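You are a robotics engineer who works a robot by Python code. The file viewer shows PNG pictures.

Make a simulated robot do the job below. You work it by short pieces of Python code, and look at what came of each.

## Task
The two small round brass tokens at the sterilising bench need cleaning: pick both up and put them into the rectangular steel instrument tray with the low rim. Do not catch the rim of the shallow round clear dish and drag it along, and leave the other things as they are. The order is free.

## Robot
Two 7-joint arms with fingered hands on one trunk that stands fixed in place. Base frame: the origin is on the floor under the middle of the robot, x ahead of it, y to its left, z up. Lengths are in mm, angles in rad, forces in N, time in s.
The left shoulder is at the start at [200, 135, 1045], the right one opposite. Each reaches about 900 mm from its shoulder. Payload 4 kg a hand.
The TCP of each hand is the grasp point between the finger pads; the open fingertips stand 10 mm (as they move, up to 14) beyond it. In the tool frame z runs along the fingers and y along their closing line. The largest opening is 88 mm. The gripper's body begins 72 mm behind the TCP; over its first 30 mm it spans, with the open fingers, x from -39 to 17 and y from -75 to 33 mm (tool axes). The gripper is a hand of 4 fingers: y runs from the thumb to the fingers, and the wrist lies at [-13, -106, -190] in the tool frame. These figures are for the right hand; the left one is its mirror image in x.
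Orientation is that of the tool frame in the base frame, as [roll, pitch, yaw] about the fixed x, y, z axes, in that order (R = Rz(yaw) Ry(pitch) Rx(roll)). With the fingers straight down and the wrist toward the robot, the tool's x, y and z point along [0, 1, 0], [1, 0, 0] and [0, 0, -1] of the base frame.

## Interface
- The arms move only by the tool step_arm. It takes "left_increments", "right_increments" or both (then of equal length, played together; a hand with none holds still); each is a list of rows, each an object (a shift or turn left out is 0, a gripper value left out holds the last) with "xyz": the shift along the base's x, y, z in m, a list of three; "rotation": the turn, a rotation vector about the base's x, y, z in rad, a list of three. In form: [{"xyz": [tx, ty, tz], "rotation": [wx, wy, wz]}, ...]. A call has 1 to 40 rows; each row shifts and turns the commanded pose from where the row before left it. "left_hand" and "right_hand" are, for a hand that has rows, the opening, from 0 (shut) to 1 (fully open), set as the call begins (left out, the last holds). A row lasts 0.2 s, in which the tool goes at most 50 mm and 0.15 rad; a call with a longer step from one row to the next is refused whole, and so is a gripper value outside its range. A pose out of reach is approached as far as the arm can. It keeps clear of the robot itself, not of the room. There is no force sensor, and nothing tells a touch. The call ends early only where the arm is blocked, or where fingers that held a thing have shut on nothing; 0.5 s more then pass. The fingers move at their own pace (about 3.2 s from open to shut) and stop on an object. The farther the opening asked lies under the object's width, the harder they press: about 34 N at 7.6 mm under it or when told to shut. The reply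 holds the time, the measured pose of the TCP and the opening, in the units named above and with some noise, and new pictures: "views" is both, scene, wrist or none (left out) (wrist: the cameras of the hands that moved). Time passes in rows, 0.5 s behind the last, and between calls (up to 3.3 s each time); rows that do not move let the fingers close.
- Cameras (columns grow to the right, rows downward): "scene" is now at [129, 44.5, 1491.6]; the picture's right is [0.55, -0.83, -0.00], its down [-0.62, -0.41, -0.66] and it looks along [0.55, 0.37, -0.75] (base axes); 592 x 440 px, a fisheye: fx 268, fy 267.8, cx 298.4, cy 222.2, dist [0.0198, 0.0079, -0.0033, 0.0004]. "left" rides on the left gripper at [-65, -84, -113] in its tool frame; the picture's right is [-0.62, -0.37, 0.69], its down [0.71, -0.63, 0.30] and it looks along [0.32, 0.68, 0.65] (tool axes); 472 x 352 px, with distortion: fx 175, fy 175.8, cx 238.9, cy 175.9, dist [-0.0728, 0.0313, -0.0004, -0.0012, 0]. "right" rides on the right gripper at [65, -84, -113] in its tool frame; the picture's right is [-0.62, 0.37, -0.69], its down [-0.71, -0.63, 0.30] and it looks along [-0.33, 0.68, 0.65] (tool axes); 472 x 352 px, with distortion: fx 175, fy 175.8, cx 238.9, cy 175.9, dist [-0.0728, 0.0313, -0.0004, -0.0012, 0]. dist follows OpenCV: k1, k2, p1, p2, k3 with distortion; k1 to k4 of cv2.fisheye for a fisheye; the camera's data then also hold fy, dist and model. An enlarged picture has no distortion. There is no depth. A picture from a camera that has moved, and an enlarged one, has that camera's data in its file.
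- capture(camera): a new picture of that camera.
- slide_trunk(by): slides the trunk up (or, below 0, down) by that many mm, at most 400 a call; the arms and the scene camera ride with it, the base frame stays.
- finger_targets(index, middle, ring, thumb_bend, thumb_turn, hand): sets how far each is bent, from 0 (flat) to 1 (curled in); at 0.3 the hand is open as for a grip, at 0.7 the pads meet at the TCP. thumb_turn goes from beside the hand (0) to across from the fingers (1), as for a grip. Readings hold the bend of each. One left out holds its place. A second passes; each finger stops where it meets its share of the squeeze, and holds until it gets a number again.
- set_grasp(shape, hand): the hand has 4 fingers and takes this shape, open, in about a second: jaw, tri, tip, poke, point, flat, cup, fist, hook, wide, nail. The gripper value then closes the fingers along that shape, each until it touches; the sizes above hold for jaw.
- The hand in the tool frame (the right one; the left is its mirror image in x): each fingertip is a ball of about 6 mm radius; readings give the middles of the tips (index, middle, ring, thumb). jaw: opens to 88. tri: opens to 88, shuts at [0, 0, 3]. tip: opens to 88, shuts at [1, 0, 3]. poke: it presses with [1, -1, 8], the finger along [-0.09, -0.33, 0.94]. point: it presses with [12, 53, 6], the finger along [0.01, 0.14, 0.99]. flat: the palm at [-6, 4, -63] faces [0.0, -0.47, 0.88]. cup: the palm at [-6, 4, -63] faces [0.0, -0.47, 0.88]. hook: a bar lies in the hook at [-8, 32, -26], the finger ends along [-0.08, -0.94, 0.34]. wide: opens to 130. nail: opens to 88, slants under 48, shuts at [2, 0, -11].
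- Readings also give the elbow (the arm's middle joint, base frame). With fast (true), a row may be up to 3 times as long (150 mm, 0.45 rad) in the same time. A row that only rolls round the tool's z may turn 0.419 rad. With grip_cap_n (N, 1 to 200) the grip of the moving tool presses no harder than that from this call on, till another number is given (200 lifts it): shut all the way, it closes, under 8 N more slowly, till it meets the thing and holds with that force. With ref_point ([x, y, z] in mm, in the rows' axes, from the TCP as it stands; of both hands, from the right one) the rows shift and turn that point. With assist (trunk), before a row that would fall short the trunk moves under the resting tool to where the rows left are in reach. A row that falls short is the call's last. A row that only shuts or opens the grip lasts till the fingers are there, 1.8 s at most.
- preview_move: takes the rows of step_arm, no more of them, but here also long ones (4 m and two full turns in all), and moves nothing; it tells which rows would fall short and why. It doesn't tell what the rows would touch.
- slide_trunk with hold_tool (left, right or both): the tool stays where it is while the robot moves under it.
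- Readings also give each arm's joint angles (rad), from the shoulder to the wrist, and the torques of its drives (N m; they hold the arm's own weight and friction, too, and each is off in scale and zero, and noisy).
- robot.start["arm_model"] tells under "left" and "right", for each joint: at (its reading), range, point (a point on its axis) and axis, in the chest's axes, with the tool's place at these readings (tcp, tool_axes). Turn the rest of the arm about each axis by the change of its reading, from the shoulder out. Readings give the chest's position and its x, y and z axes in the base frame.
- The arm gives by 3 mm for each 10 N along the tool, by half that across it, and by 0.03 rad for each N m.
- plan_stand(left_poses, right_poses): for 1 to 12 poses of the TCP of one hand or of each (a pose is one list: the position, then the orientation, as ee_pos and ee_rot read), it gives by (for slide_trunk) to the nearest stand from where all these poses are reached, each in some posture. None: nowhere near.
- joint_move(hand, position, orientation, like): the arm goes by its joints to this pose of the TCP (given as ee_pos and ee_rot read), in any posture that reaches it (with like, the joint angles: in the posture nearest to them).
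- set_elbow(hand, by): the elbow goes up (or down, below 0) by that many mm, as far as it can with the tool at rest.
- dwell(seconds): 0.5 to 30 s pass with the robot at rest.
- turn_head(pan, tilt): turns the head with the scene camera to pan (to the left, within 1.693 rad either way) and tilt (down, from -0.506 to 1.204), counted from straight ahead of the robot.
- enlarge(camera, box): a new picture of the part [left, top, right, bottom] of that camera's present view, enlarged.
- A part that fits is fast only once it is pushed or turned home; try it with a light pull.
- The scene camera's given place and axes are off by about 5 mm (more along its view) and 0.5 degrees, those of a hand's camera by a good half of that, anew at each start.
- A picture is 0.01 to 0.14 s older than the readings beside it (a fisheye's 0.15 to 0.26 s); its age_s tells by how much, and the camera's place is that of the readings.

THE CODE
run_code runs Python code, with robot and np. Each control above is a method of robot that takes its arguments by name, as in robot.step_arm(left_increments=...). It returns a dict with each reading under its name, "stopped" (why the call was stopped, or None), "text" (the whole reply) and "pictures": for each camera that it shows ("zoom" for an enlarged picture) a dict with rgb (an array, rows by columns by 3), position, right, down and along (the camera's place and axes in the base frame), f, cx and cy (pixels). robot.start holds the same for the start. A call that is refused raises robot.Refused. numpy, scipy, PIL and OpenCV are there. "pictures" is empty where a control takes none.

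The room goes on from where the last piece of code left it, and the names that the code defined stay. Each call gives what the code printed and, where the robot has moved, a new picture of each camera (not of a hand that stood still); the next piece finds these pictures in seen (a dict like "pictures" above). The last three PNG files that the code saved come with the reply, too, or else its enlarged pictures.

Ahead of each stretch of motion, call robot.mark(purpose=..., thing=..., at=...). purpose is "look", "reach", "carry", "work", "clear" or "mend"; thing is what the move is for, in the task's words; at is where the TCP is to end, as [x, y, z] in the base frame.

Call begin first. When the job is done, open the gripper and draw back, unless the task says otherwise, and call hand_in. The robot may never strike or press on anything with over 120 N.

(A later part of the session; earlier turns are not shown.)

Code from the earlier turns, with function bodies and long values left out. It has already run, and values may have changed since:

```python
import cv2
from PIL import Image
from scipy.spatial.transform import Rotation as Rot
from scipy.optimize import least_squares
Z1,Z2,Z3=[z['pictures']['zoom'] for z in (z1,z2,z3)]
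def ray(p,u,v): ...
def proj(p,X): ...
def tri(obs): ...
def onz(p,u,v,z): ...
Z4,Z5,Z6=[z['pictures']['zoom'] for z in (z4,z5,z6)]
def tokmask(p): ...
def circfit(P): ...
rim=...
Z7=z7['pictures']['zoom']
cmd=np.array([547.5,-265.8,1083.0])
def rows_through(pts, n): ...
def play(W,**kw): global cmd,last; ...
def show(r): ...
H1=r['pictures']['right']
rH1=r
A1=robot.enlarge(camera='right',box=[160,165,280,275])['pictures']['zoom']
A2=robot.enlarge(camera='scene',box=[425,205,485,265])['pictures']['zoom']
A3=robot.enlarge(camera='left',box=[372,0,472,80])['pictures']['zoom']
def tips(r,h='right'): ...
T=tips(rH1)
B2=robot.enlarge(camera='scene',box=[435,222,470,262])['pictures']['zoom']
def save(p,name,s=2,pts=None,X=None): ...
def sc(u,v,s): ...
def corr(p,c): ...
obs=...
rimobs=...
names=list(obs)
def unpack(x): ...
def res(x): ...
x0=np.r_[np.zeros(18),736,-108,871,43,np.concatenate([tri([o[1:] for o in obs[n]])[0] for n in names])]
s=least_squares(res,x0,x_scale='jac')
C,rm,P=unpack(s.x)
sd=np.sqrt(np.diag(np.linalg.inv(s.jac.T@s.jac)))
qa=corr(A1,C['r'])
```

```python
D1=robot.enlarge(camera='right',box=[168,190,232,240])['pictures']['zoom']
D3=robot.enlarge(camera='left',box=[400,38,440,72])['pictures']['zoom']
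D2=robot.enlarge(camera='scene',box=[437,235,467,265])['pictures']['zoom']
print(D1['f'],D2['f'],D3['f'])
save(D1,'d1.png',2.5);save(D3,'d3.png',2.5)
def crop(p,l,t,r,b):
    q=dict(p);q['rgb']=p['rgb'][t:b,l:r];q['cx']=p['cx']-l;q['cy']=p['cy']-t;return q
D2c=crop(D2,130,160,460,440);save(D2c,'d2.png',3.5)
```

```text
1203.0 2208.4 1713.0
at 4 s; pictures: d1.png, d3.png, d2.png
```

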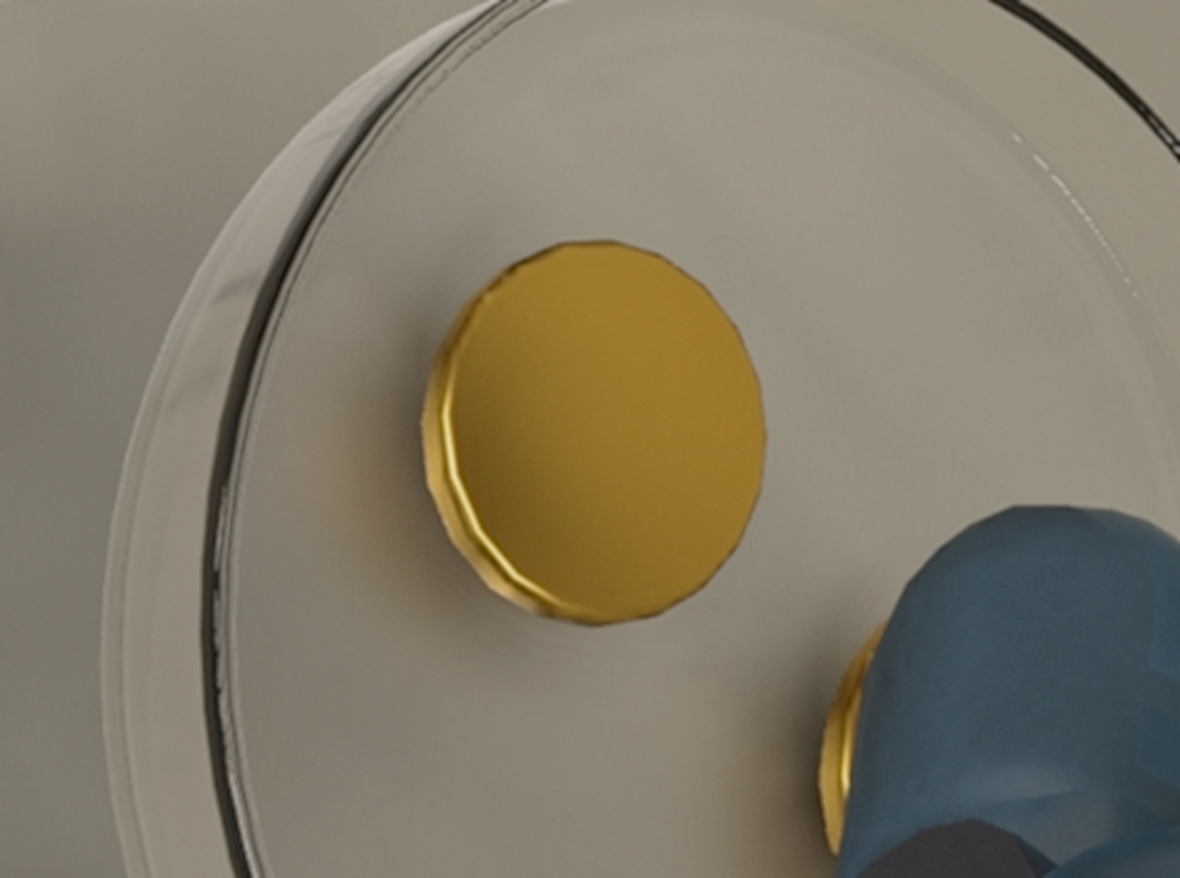

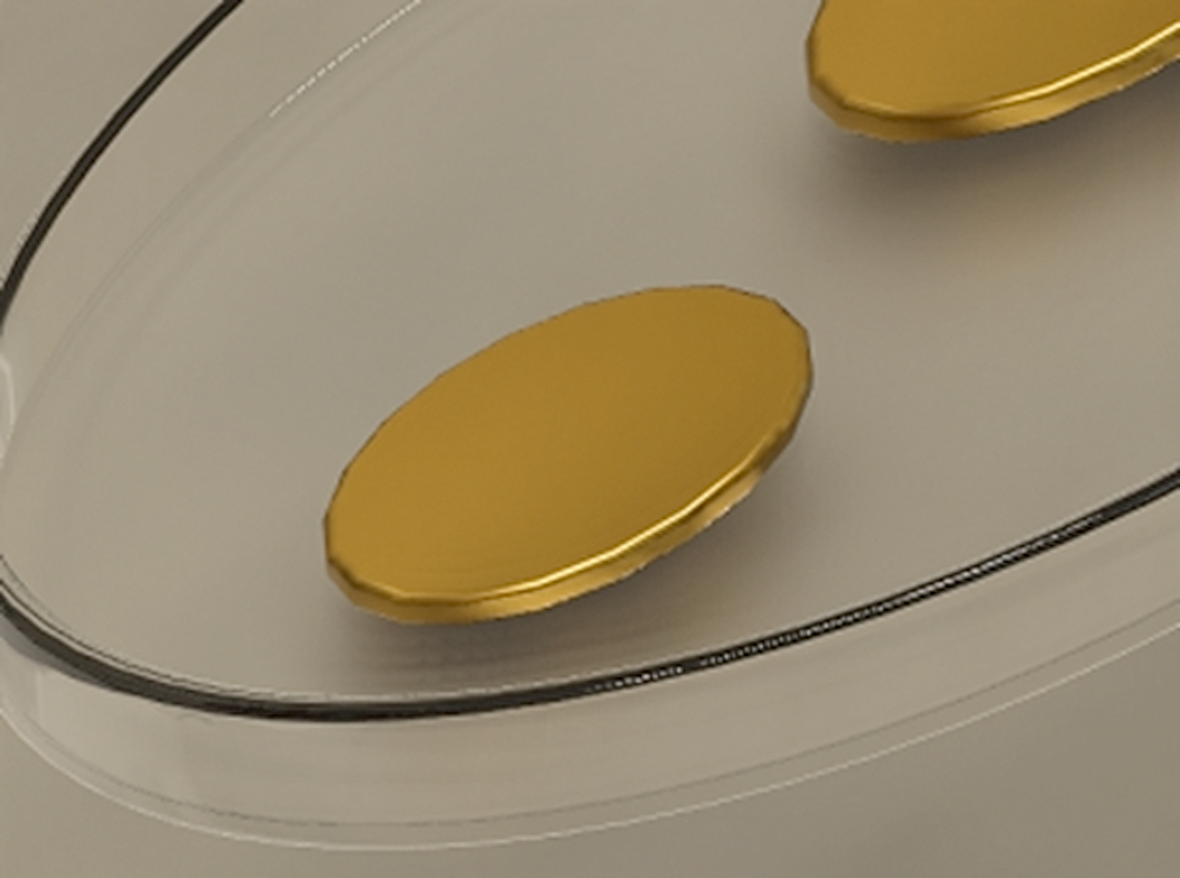

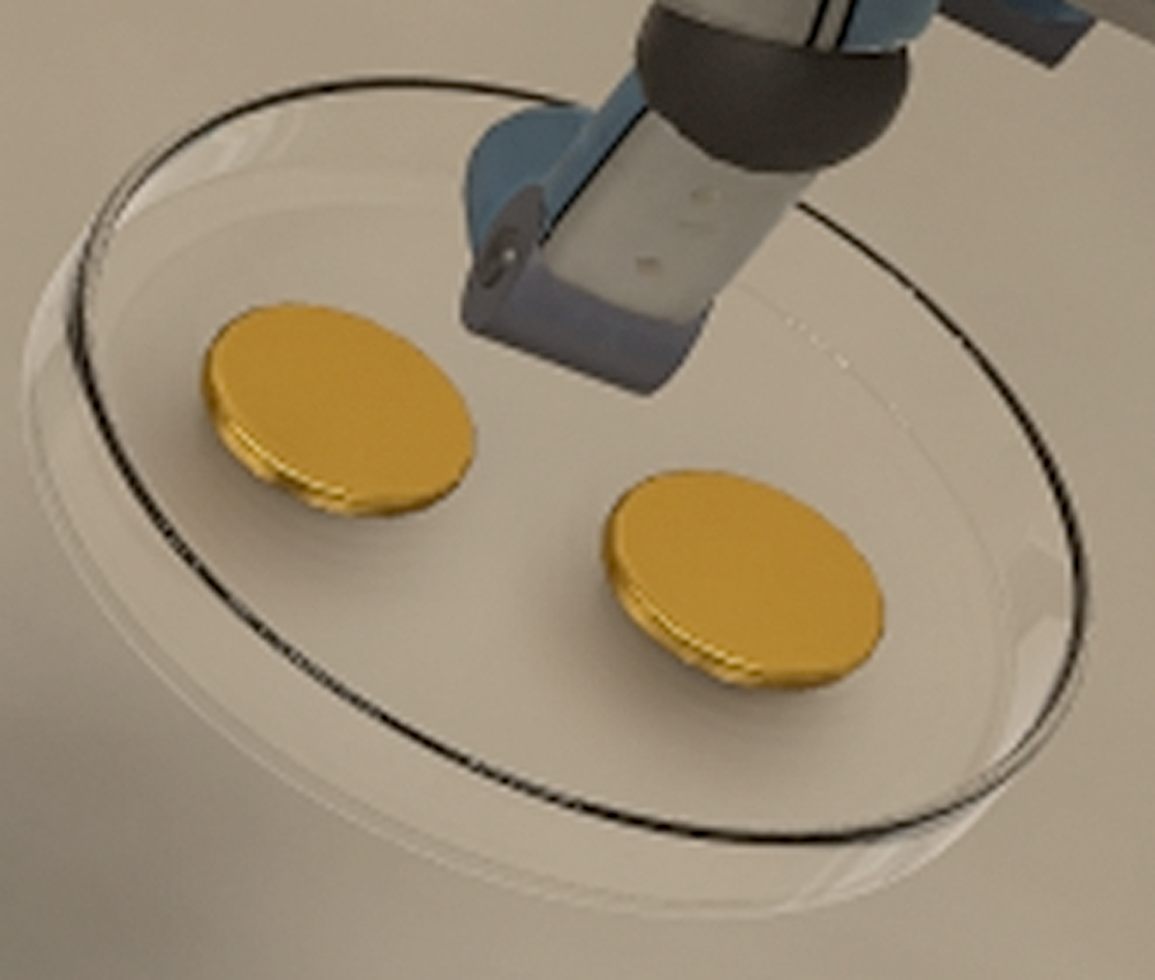

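```python
qD1,qD3,qD2=corr(D1,C['r']),corr(D3,C['l']),corr(D2c,C['s'])
sil=[(qD1,[sc(u,v,2.5) for u,v in [(600,240),(660,254),(715,292),(756,370),(767,435),(753,510),(712,572),(655,612),(595,627),(535,616),(480,578),(440,512),(421,430),(436,358),(475,295),(530,255)]]),
(qD3,[sc(u,v,2.5) for u,v in [(322,522),(345,468),(435,375),(570,305),(700,284),(780,300),(813,365),(797,430),(745,500),(640,570),(520,614),(420,626),(350,603),(326,565)]]),
(qD2,[sc(u,v,3.5) for u,v in [(200,380),(225,322),(290,302),(380,324),(450,380),(477,440),(450,493),(375,518),(300,503),(230,457)]])]
th=np.linspace(0,2*np.pi,90,endpoint=False)
def cylres(x):
    R_,h=x[:2];o=[]
    for i,(q,pts) in enumerate(sil):
        c=x[2+2*i:4+2*i];zt=869.3;b=0.4
        X=np.vstack([np.c_[c[0]+rr*np.cos(th),c[1]+rr*np.sin(th),np.full(90,zz)] for rr,zz in ((R_-b,zt),(R_,zt-b),(R_,zt-h+b),(R_-b,zt-h))])
        hull=cv2.convexHull(proj(q,X).astype(np.float32))
        o+=[cv2.pointPolygonTest(hull,(float(u),float(v)),True) for u,v in pts]
    return o
f=least_squares(cylres,[11.2,3]+[737.6,-90.1]*3,diff_step=None,jac=lambda x:np.stack([(np.array(cylres(x+0.02*e))-np.array(cylres(x-0.02*e)))/0.04 for e in np.eye(8)],1));print(f.x,np.std(f.fun))
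def zr(q,pts,s): return [(z,round(float(np.mean([np.linalg.norm(onz(q,*sc(u,v,s),z)[:2]-rm[:2]) for u,v in pts])),1)) for z in (862,864,866,868,876)]
print('near outer bottom',zr(qD3,[(400,849),(800,778),(1100,665)],2.5))
print('near 2nd line',zr(qD3,[(400,825),(800,752),(1100,637)],2.5))
print('near rim outer',zr(qD3,[(400,722),(800,645),(1100,526)],2.5))
print('near rim inner',zr(qD3,[(400,695),(600,673)],2.5))
print('far highlight',zr(qD3,[(272,116),(350,50),(415,3)],2.5))
print('far faint',zr(qD3,[(240,185),(170,265)],2.5))
print('r near outer bottom',zr(qD1,[(101,670),(135,400),(250,200)],2.5))
print('r near 2nd',zr(qD1,[(119,670),(145,420)],2.5))
print('r rim outer',zr(qD1,[(199,670),(235,370)],2.5))
print('r rim inner',zr(qD1,[(234,670),(268,370)],2.5))
print('r far highlight',zr(qD1,[(1018,137),(1080,207),(1132,292)],2.5))
# finger outlines in the pinch plane (tool y, height above TCP)
ql=corr(A3,C['l']);E=np.array(rH1['right_ee_pos'])
def ony(q,u,v,y):
    o,d=ray(q,*sc(u,v,2.5));return o+d*(y-o[1])/d[1]-E
for nm,pts,y in (('thumb knuckle',[(866,270),(890,222),(955,205),(1013,245),(985,292),(920,309)],-82.8),('idx DIP',[(287,260),(315,235),(356,272),(330,294),(298,283)],-83.0),('idx PIP',[(198,160),(225,133),(273,175),(245,200)],-82.5)):
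    X=np.array([ony(ql,u,v,y) for u,v in pts]);print(nm,circfit(X[:,[0,2]]))
X=np.array([ony(qa,u,v,-82.8) for u,v in [(506,700),(540,610),(600,567),(637,590),(620,670),(540,736)]]);print('thumb knuckle r',circfit(X[:,[0,2]]))
X=[]
for t in T[[0,3]]:
    for q in (ql,):
        d=t-q['position'];d/=np.linalg.norm(d);a=np.cross(d,[0,0,1]);a/=np.linalg.norm(a);b=np.cross(d,a)
        X+=[t]+[t+6*(np.cos(w)*a+np.sin(w)*b) for w in th[::4]]
save(crop(ql,60,20,460,160),'a3.png',3.5,X=np.array(X))
```

```text
[ 11.81   3.23 738.53 -90.38 738.15 -90.14 738.06 -90.23] 0.7238236464082797
near outer bottom [(862, 43.0), (864, 44.6), (866, 46.3), (868, 47.9), (876, 54.5)]
near 2nd line [(862, 40.9), (864, 42.6), (866, 44.2), (868, 45.8), (876, 52.5)]
near rim outer [(862, 32.6), (864, 34.2), (866, 35.8), (868, 37.4), (876, 44.1)]
near rim inner [(862, 30.9), (864, 32.5), (866, 34.0), (868, 35.6), (876, 42.2)]
far highlight [(862, 44.0), (864, 42.1), (866, 40.3), (868, 38.5), (876, 31.9)]
far faint [(862, 40.5), (864, 39.1), (866, 37.7), (868, 36.5), (876, 32.2)]
r near outer bottom [(862, 43.1), (864, 43.8), (866, 44.6), (868, 45.3), (876, 48.4)]
r near 2nd [(862, 42.2), (864, 43.0), (866, 43.9), (868, 44.7), (876, 48.2)]
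r rim outer [(862, 37.8), (864, 38.6), (866, 39.5), (868, 40.4), (876, 44.0)]
r rim inner [(862, 35.8), (864, 36.7), (866, 37.6), (868, 38.4), (876, 42.1)]
r far highlight [(862, 44.5), (864, 42.8), (866, 41.2), (868, 39.5), (876, 33.2)]
thumb knuckle (array([-43.41,  19.14]), np.float64(7.38), np.float64(0.14))
idx DIP (array([33.99, 16.58]), np.float64(5.27), np.float64(0.07))
idx PIP (array([45.08, 33.97]), np.float64(5.8), np.float64(0.12))
thumb knuckle r (array([-43.52,  19.28]), np.float64(7.37), np.float64(0.44))
at 4 s; pictures: a3.png
```

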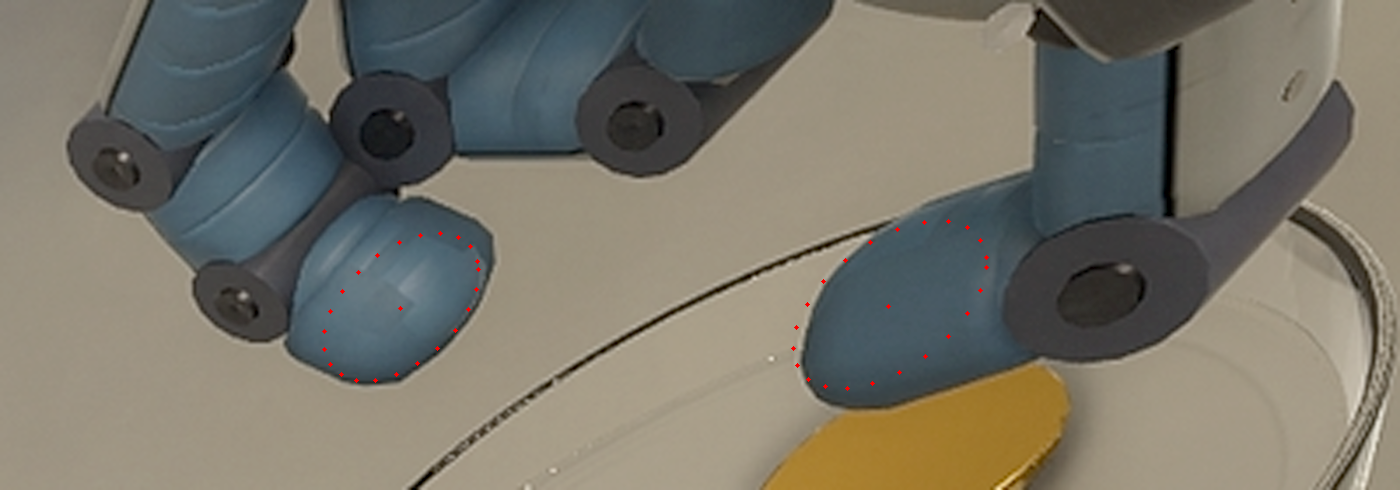

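```python
e1=robot.enlarge(camera='left',box=[235,230,310,295])['pictures']['zoom']
e2=robot.enlarge(camera='left',box=[185,145,255,205])['pictures']['zoom']
e3=robot.enlarge(camera='scene',box=[320,140,375,195])['pictures']['zoom']
save(e1,'e1.png',2);save(e2,'e2.png',2);save(e3,'e3.png',1.5)
```

```text
at 4 s; pictures: e1.png, e2.png, e3.png
```

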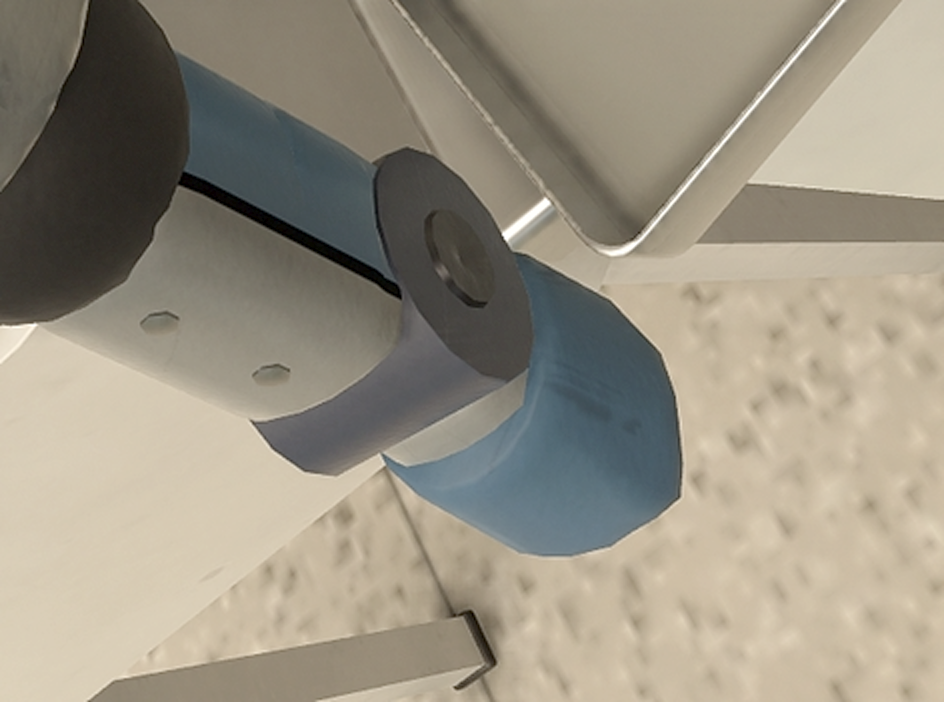

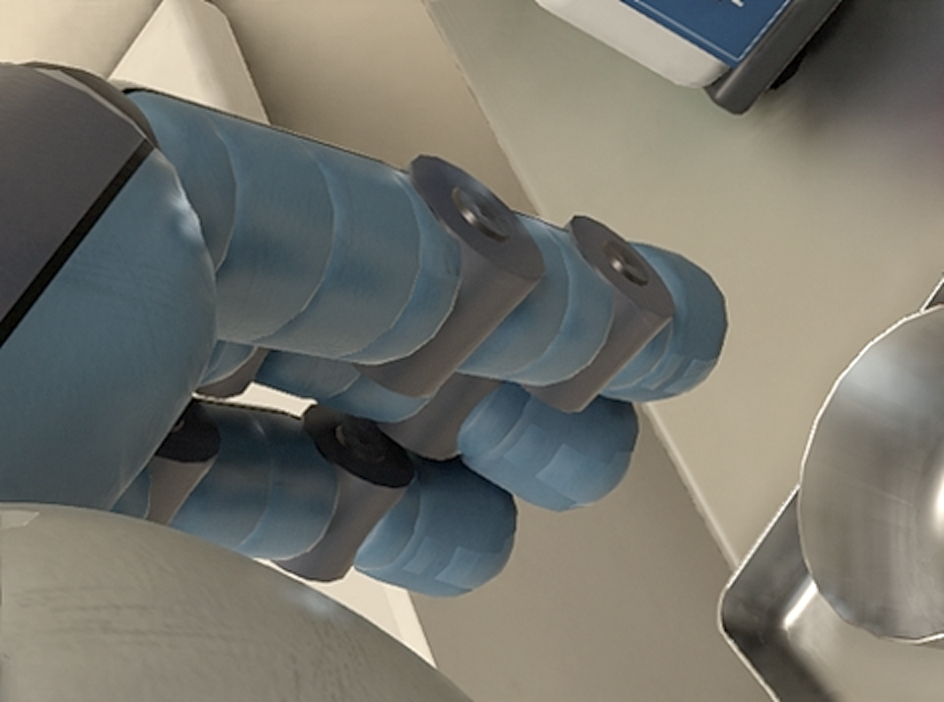

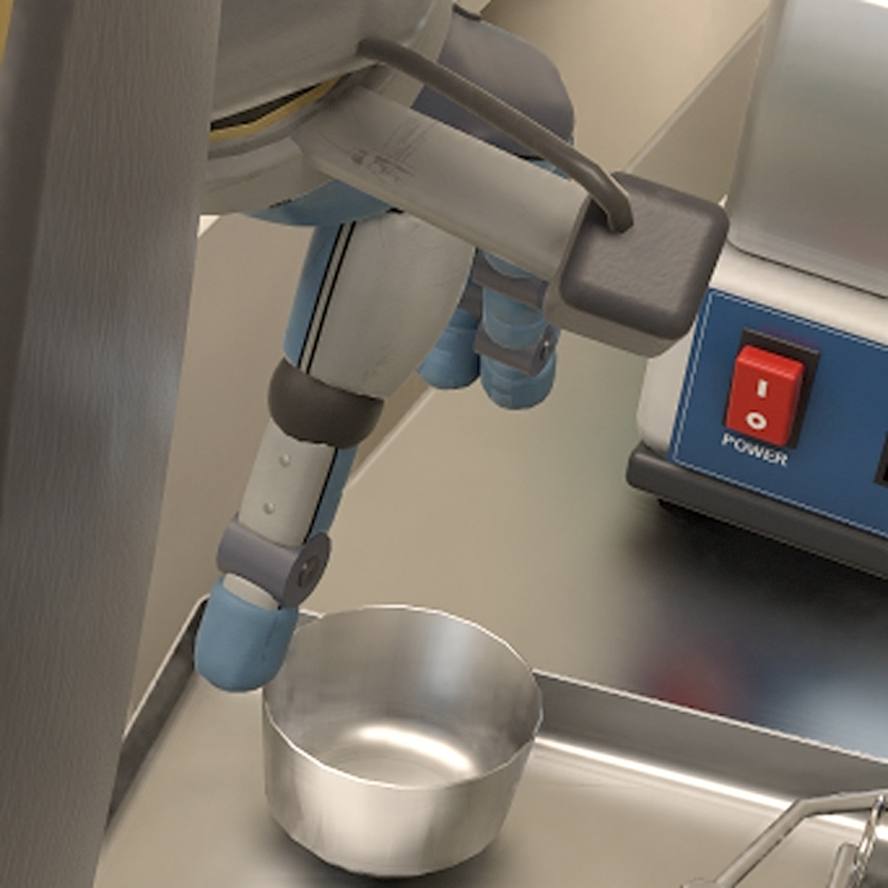

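```python
robot.mark(purpose="reach",thing="first brass token",at=[738,-91,875])
r=robot.set_grasp(shape='tip',hand='right');show(r)
r=play(rows_through([[738.5,-91.2,895]],8),right_hand=33/88,grip_cap_n=5)
def look(box_r=[170,150,290,270]):
    a=robot.enlarge(camera='right',box=box_r)['pictures']['zoom']
    b=robot.enlarge(camera='left',box=[372,0,472,80])['pictures']['zoom']
    c=robot.enlarge(camera='scene',box=[428,222,476,270])['pictures']['zoom']
    return corr(a,C['r']),corr(b,C['l']),corr(c,C['s'])
rH2=r;F1,F3,F2=look();T2=tips(r);print(T2)
for q,n,s_ in ((F1,'f1',2.5),(F3,'f3',2.5),(F2,'f2',1.5)):
    save(q,n+'.png',s_,X=T2[[0,3]])
    for c in tokmask(q): print(n,circfit(np.array([onz(q,u,v,868.5) for u,v in c])))
```

```text
stopped None
clock 5.3
right_ee_pos [734.5, -89.7, 921.4]
right_ee_rot [-3.139, 0.0, 1.571]
right_width 75.0
right_bend [0.32, 0.93, 0.95, 0.36, 0.98]
right_fingertips [[-0.6, 49.2, 2.5], [-7.5, -2.7, -40.6], [-21.8, -5.9, -45.7], [1.0, -49.9, 1.4]]
right_joint torques [0.7, -14.02, -0.84, -3.65, 0.12, -0.49, -0.05]
chest position [201.4, -0.6, 1045.3]
stopped None
clock 7.6
right_ee_pos [737.7, -91.3, 894.7]
right_ee_rot [-3.137, 0.0, 1.571]
right_width 32.2
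right_bend [0.55, 0.93, 0.95, 0.56, 1.0]
right_fingertips [[-0.1, 22.1, 3.1], [-7.5, -2.7, -40.6], [-21.8, -5.9, -45.7], [0.0, -23.4, 2.2]]
right_joint torques [0.84, -14.65, -0.67, -2.98, 0.1, -0.57, -0.06]
chest position [201.5, -0.6, 1045.3]
[[ 759.79  -91.4   891.5 ]
 [ 735.19  -98.8   935.31]
 [ 732.01 -113.1   940.43]
 [ 714.29  -91.3   892.61]]
f1 (array([740.91, -93.24]), np.float64(9.08), np.float64(1.54))
f3 (array([738.64, -90.53]), np.float64(11.33), np.float64(0.53))
f3 (array([ 744.26, -122.8 ]), np.float64(6.62), np.float64(2.01))
f2 (array([ 737.91, -126.03]), np.float64(11.94), np.float64(0.56))
f2 (array([737.7 , -88.07]), np.float64(9.71), np.float64(2.81))
at 8 s; pictures: scene, right, f1.png, f3.png, f2.png
```

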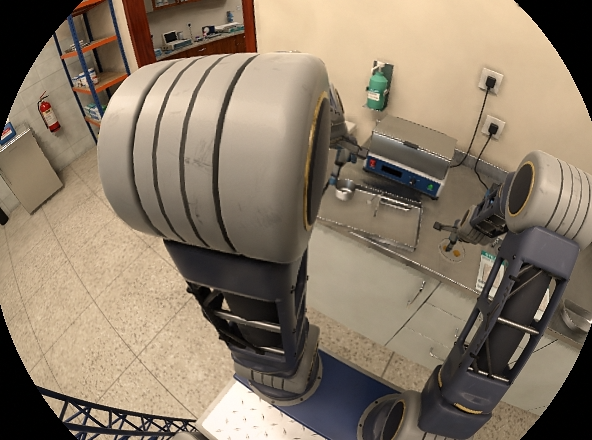

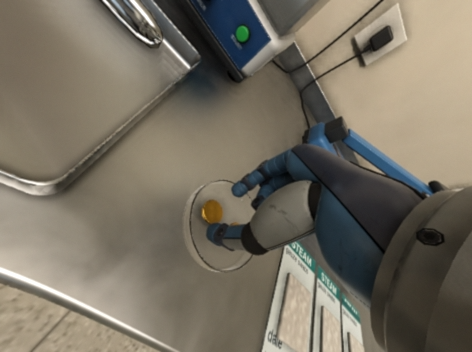

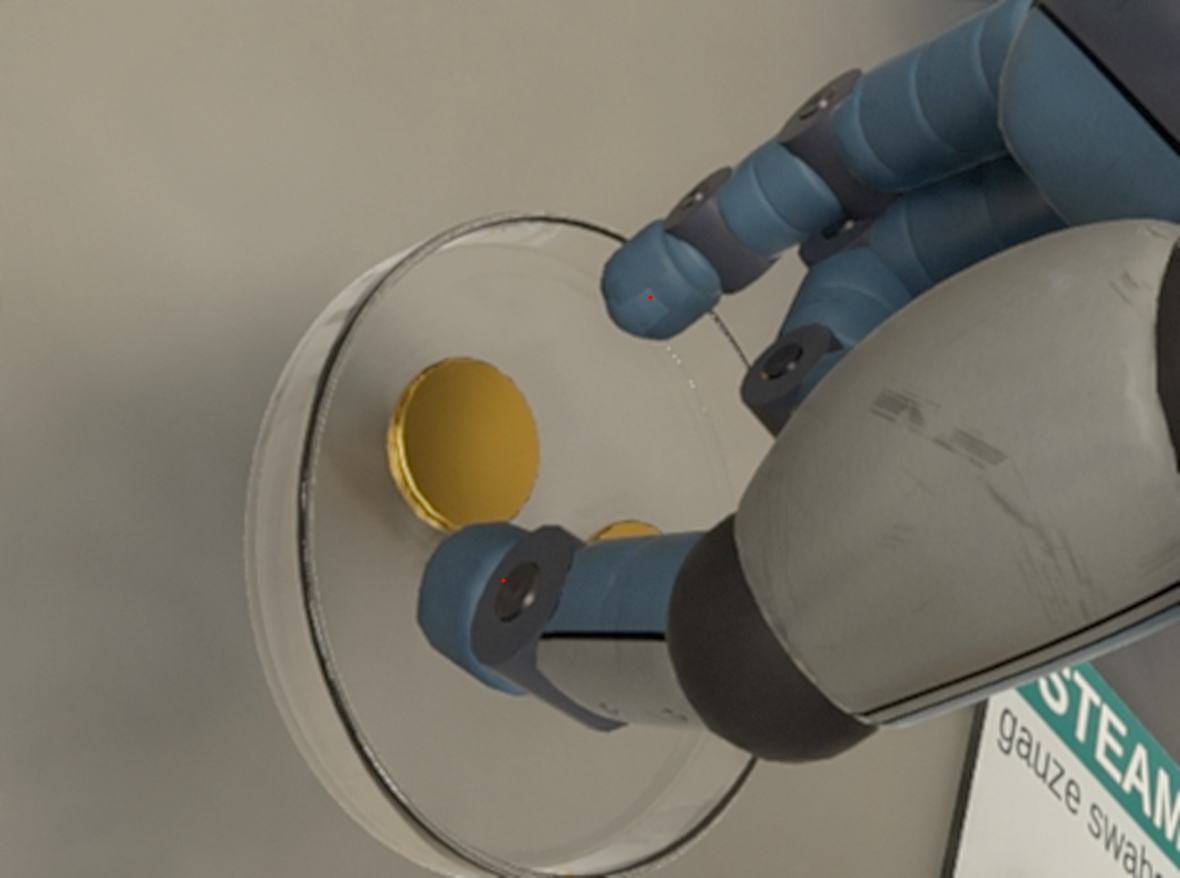

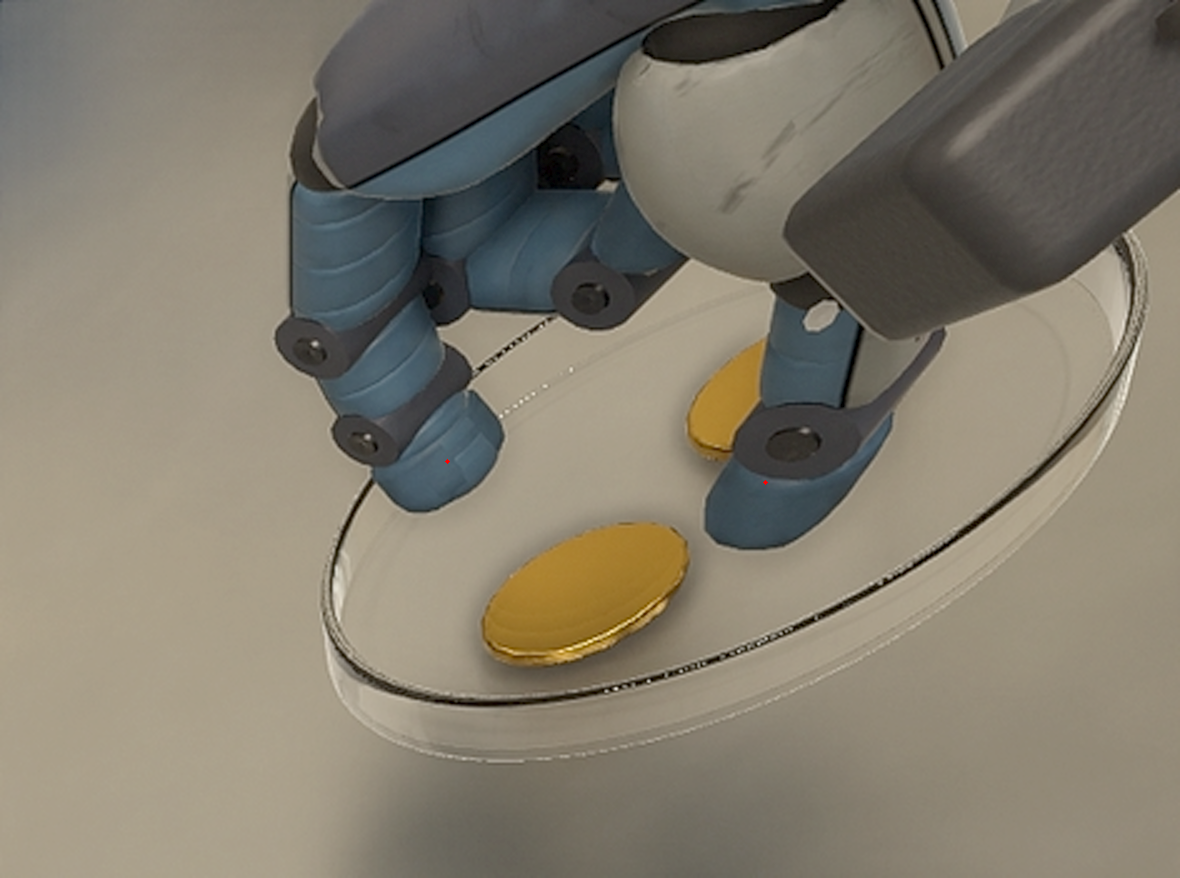

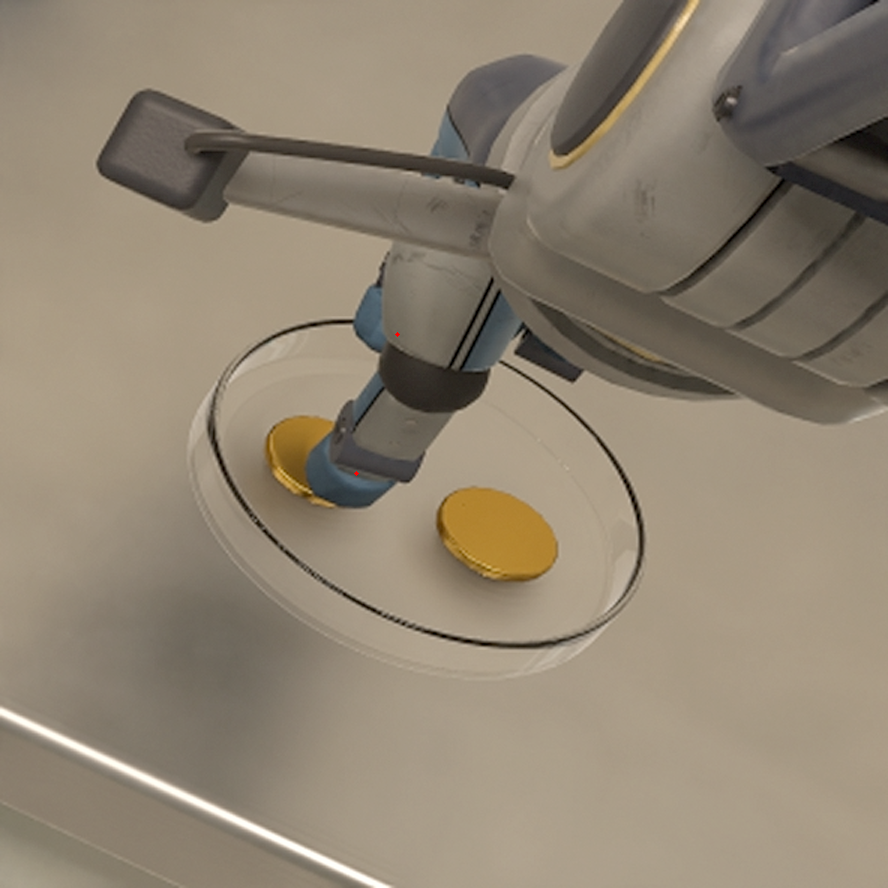

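```python
print('thumbJ',tri([(F1,*sc(517,592,2.5)),(F3,*sc(792,442,2.5))]))
print('idxDIP',tri([(F1,*sc(696,196,2.5)),(F3,*sc(361,441,2.5))]))
print('idxPIP',tri([(F1,*sc(818,103,2.5)),(F3,*sc(309,349,2.5))]))
print('midDIP',tri([(F1,*sc(783,360,2.5)),(F3,*sc(589,297,2.5))])[0]-rH2['right_ee_pos'])
def tokfit(q,pts,c0,zt=869.3,R_=11.8,h=3.2):
    def rs(c):
        b=.4
        X=np.vstack([np.c_[c[0]+rr*np.cos(th),c[1]+rr*np.sin(th),np.full(90,zz)] for rr,zz in ((R_-b,zt),(R_,zt-b),(R_,zt-h+b),(R_-b,zt-h))])
        hull=cv2.convexHull(proj(q,X).astype(np.float32))
        return np.array([cv2.pointPolygonTest(hull,(float(u),float(v)),True) for u,v in pts])
    f=least_squares(rs,c0,jac=lambda x:np.stack([(rs(x+0.02*e)-rs(x-0.02*e))/0.04 for e in np.eye(2)],1),loss='soft_l1')
    return f.x,np.mean(f.fun),np.std(f.fun)
print(tokfit(F1,[sc(u,v,2.5) for u,v in [(387,440),(400,395),(430,366),(462,357),(500,370),(528,402),(540,450),(530,497),(400,492),(430,523)]],[738,-90]))
```

```text
thumbJ (array([704.51, -82.69, 911.18]), [0.1, 0.1])
idxDIP (array([764.97, -82.81, 905.12]), [0.0, 0.0])
idxPIP (array([768.71, -79.74, 926.26]), [0.1, 0.1])
midDIP [ 0.58 -0.17 28.72]
(array([738.72, -90.68]), np.float64(0.20231595390157303), np.float64(0.244628250906395))
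at 8 s; pictures: none, as the robot has not moved
```

```python
r=play(rows_through([[739.1,-90.7,885],[739.1,-90.7,874.6]],6))
rH3=r;G1,G3,G2=look();T3=tips(r);print(T3)
for q,n,s_ in ((G1,'f1',2.5),(G3,'f3',2.5),(G2,'f2',1.5)):
    save(q,n+'.png',s_,X=T3[[0,3]])
```

```text
stopped None
clock 9.1
right_ee_pos [739.0, -92.1, 875.0]
right_ee_rot [-3.139, 0.0, 1.569]
right_width 32.2
right_bend [0.55, 0.93, 0.95, 0.56, 1.0]
right_fingertips [[-0.1, 22.1, 3.1], [-7.5, -2.7, -40.6], [-21.8, -5.9, -45.7], [0.0, -23.4, 2.2]]
right_joint torques [0.96, -14.78, -0.43, -2.9, 0.03, -0.53, -0.09]
chest position [201.5, -0.6, 1045.3]
[[ 761.09  -92.24  871.84]
 [ 736.39  -99.6   915.61]
 [ 733.18 -113.89  920.72]
 [ 715.59  -92.06  872.86]]
at 9 s; pictures: scene, right, f1.png, f3.png, f2.png
```

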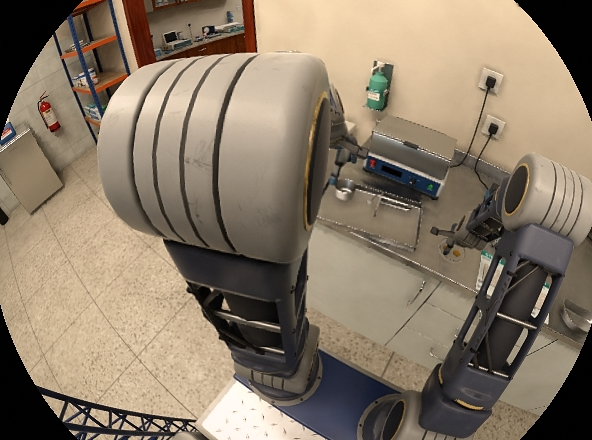

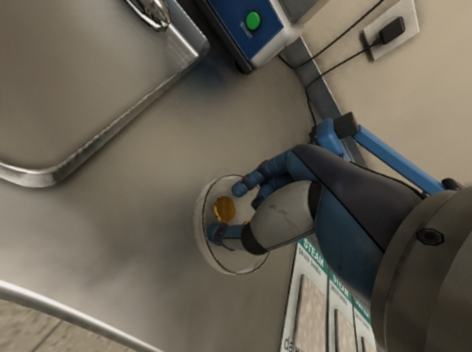

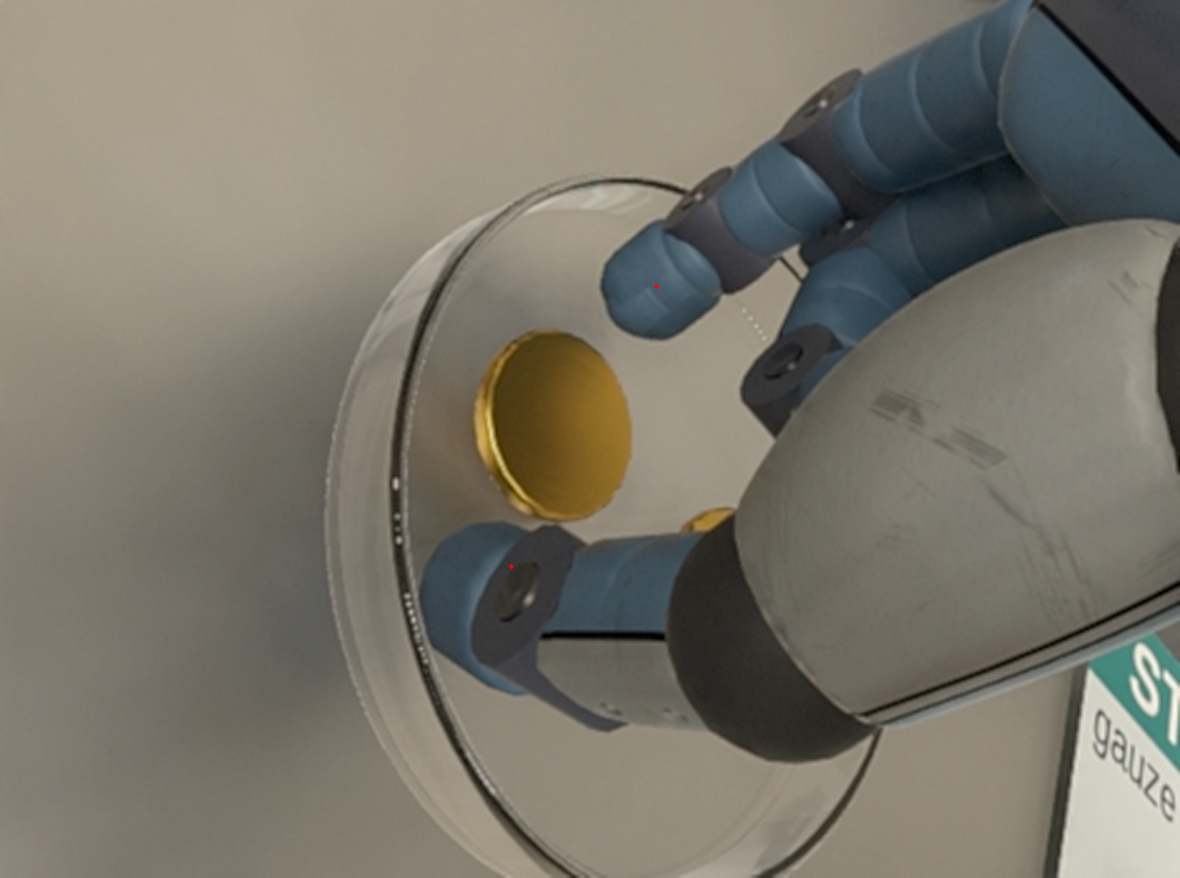

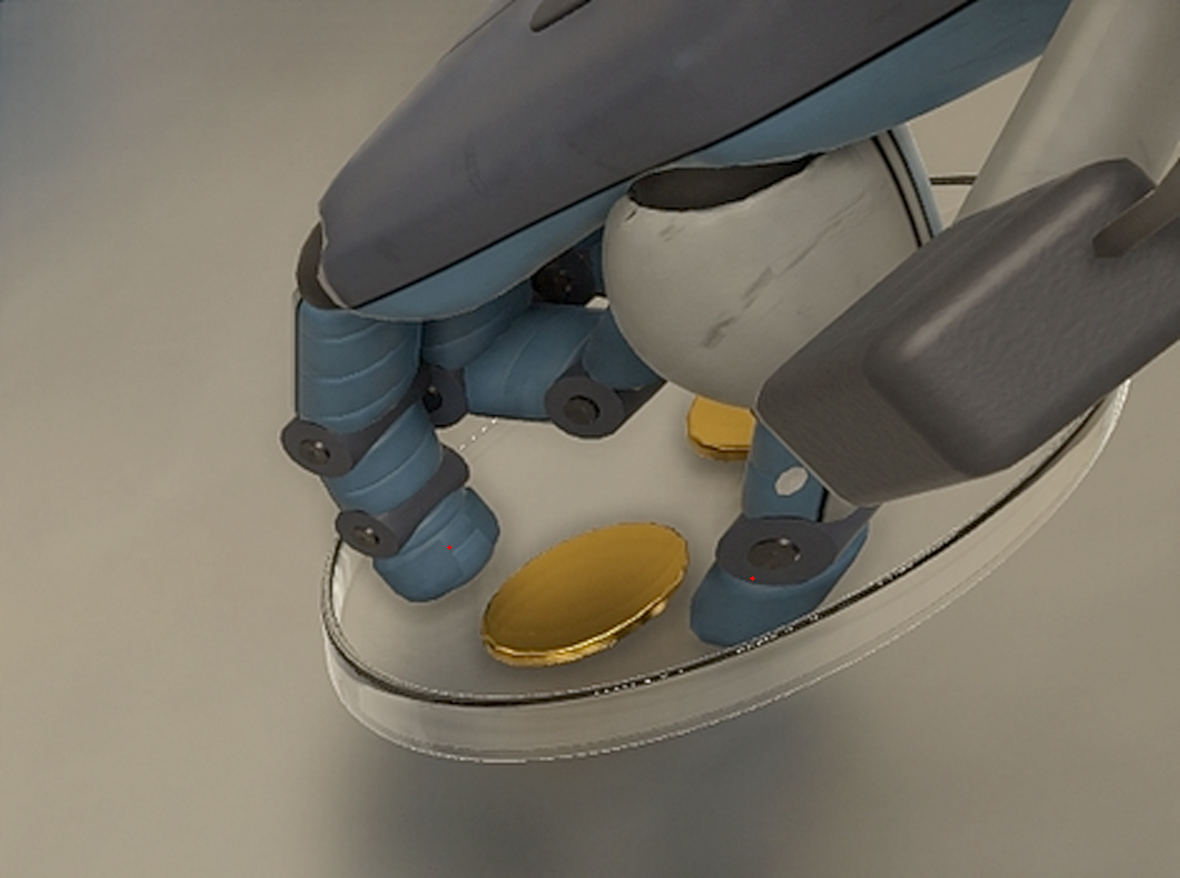

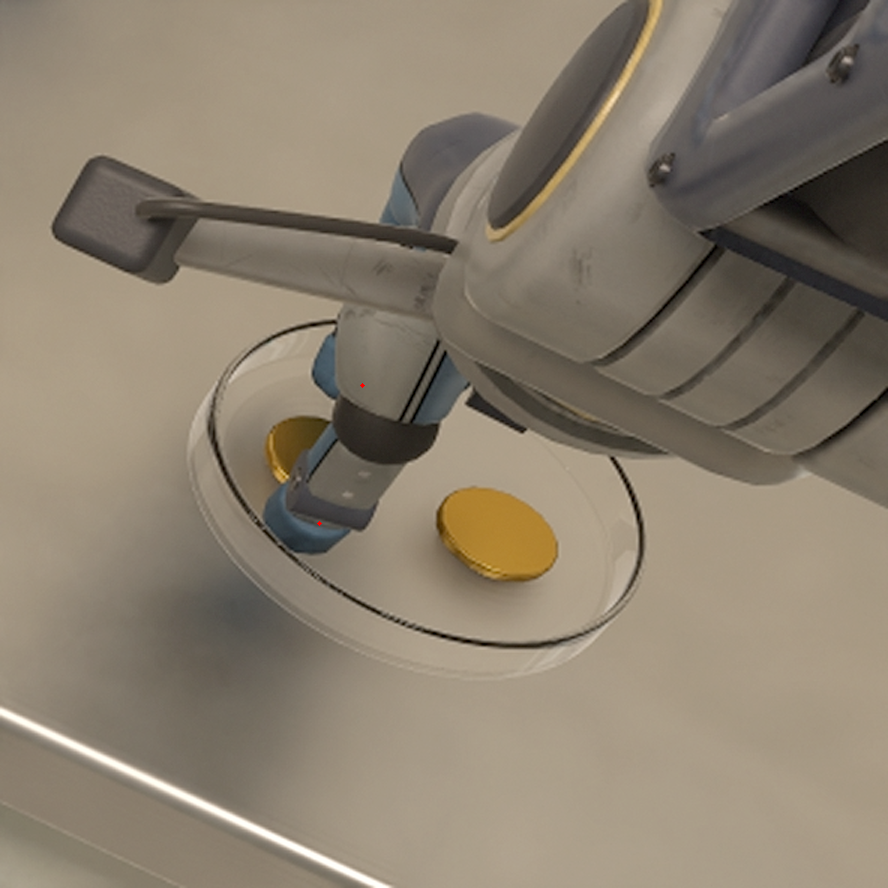

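```python
print('thumbJ',tri([(G1,*sc(517,592,2.5)),(G3,*sc(774,552,2.5))]),tri([(G2,*sc(298,482,1.5)),(G3,*sc(774,552,2.5))]))
print('idxDIP',tri([(G1,*sc(696,196,2.5)),(G3,*sc(364,534,2.5))]))
print(tokfit(G1,[sc(u,v,2.5) for u,v in [(473,420),(485,370),(512,340),(548,330),(590,345),(620,385),(632,435),(622,485),(595,513),(560,521),(520,510),(487,472)]],[738,-90]))
print(G1['position'],F1['position'])
r=play(np.array([cmd,cmd+[0,0.1,-0.9],cmd+[0,0.2,-1.5]]))
```

```text
thumbJ (array([707.83, -86.71, 885.66]), [0.9, 0.9]) (array([704.62, -81.32, 893.13]), [0.1, 0.1])
idxDIP (array([769.73, -86.43, 880.35]), [0.1, 0.1])
(array([736.72, -91.27]), np.float64(0.39079518852264333), np.float64(0.25754761472605187))
[652.55 -27.74 985.91] [ 652.94  -26.94 1006.31]
stopped None
clock 10.0
right_ee_pos [737.9, -90.1, 873.1]
right_ee_rot [-3.139, 0.0, 1.571]
right_width 32.0
right_bend [0.55, 0.93, 0.95, 0.56, 1.0]
right_fingertips [[-0.1, 22.1, 3.1], [-7.5, -2.7, -40.6], [-21.8, -5.9, -45.7], [0.0, -23.4, 2.2]]
right_joint torques [-0.06, -14.08, -0.63, -1.95, 0.19, -0.21, -0.04]
chest position [201.4, -0.6, 1045.4]
at 10 s; pictures: scene
```

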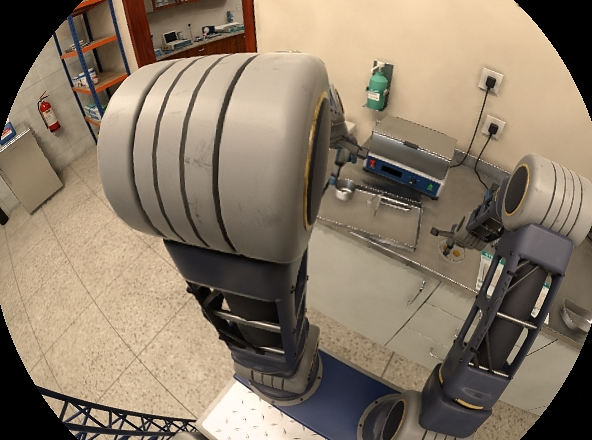

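```python
# right camera in the tool frame (nominal mount + fitted offset)
Bt=np.mean([Rot.from_euler('xyz',rr['right_ee_rot']).as_matrix().T@np.stack([p['right'],p['down'],p['along']],1) for rr,p in ((robot.start,robot.start['pictures']['right']),(rH1,H1))],0)
pt_=np.mean([Rot.from_euler('xyz',rr['right_ee_rot']).as_matrix().T@(p['position']-rr['right_ee_pos']) for rr,p in ((robot.start,robot.start['pictures']['right']),(rH1,H1),(rH1,A1),(rH1,D1))],0);print(pt_)
R0=np.array([[0,1,0],[1,0,0],[0,0,-1.]])
def rel(p):
    q=dict(p);q['position']=R0@np.array([65,-84,-113.]);q['right'],q['down'],q['along']=(R0@Bt).T;return corr(q,C['r'])
G1,G3,G2=look()
g=rel(G1);Tt=np.array(r['right_fingertips'])@R0.T
def outline(p):
    hsv=cv2.cvtColor(p['rgb'],cv2.COLOR_RGB2HSV)
    m=((hsv[...,1]>135)&(hsv[...,0]>10)&(hsv[...,0]<32)).astype(np.uint8)
    m=cv2.morphologyEx(m,cv2.MORPH_CLOSE,np.ones((5,5),np.uint8));m=cv2.morphologyEx(m,cv2.MORPH_OPEN,np.ones((3,3),np.uint8))
    cs,_=cv2.findContours(m,cv2.RETR_EXTERNAL,cv2.CHAIN_APPROX_NONE)
    return [c[:,0,:].astype(float) for c in sorted(cs,key=cv2.contourArea,reverse=True) if len(c)>40]
print(tokfit(g,outline(g)[0][::4],[0,0],zt=-5.9))
save(g,'f1.png',2.5,X=np.vstack([Tt[[0,3]],[[x,0,-5.9] for x in (-12,0,12)]]));save(G3,'f3.png',2.5);save(G2,'f2.png',1.5)
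```

```text
[  64.47  -84.83 -113.01]
(array([0.84, 0.27]), np.float64(0.5842734018328085), np.float64(0.5392345410788687))
at 10 s; pictures: f1.png, f3.png, f2.png
```

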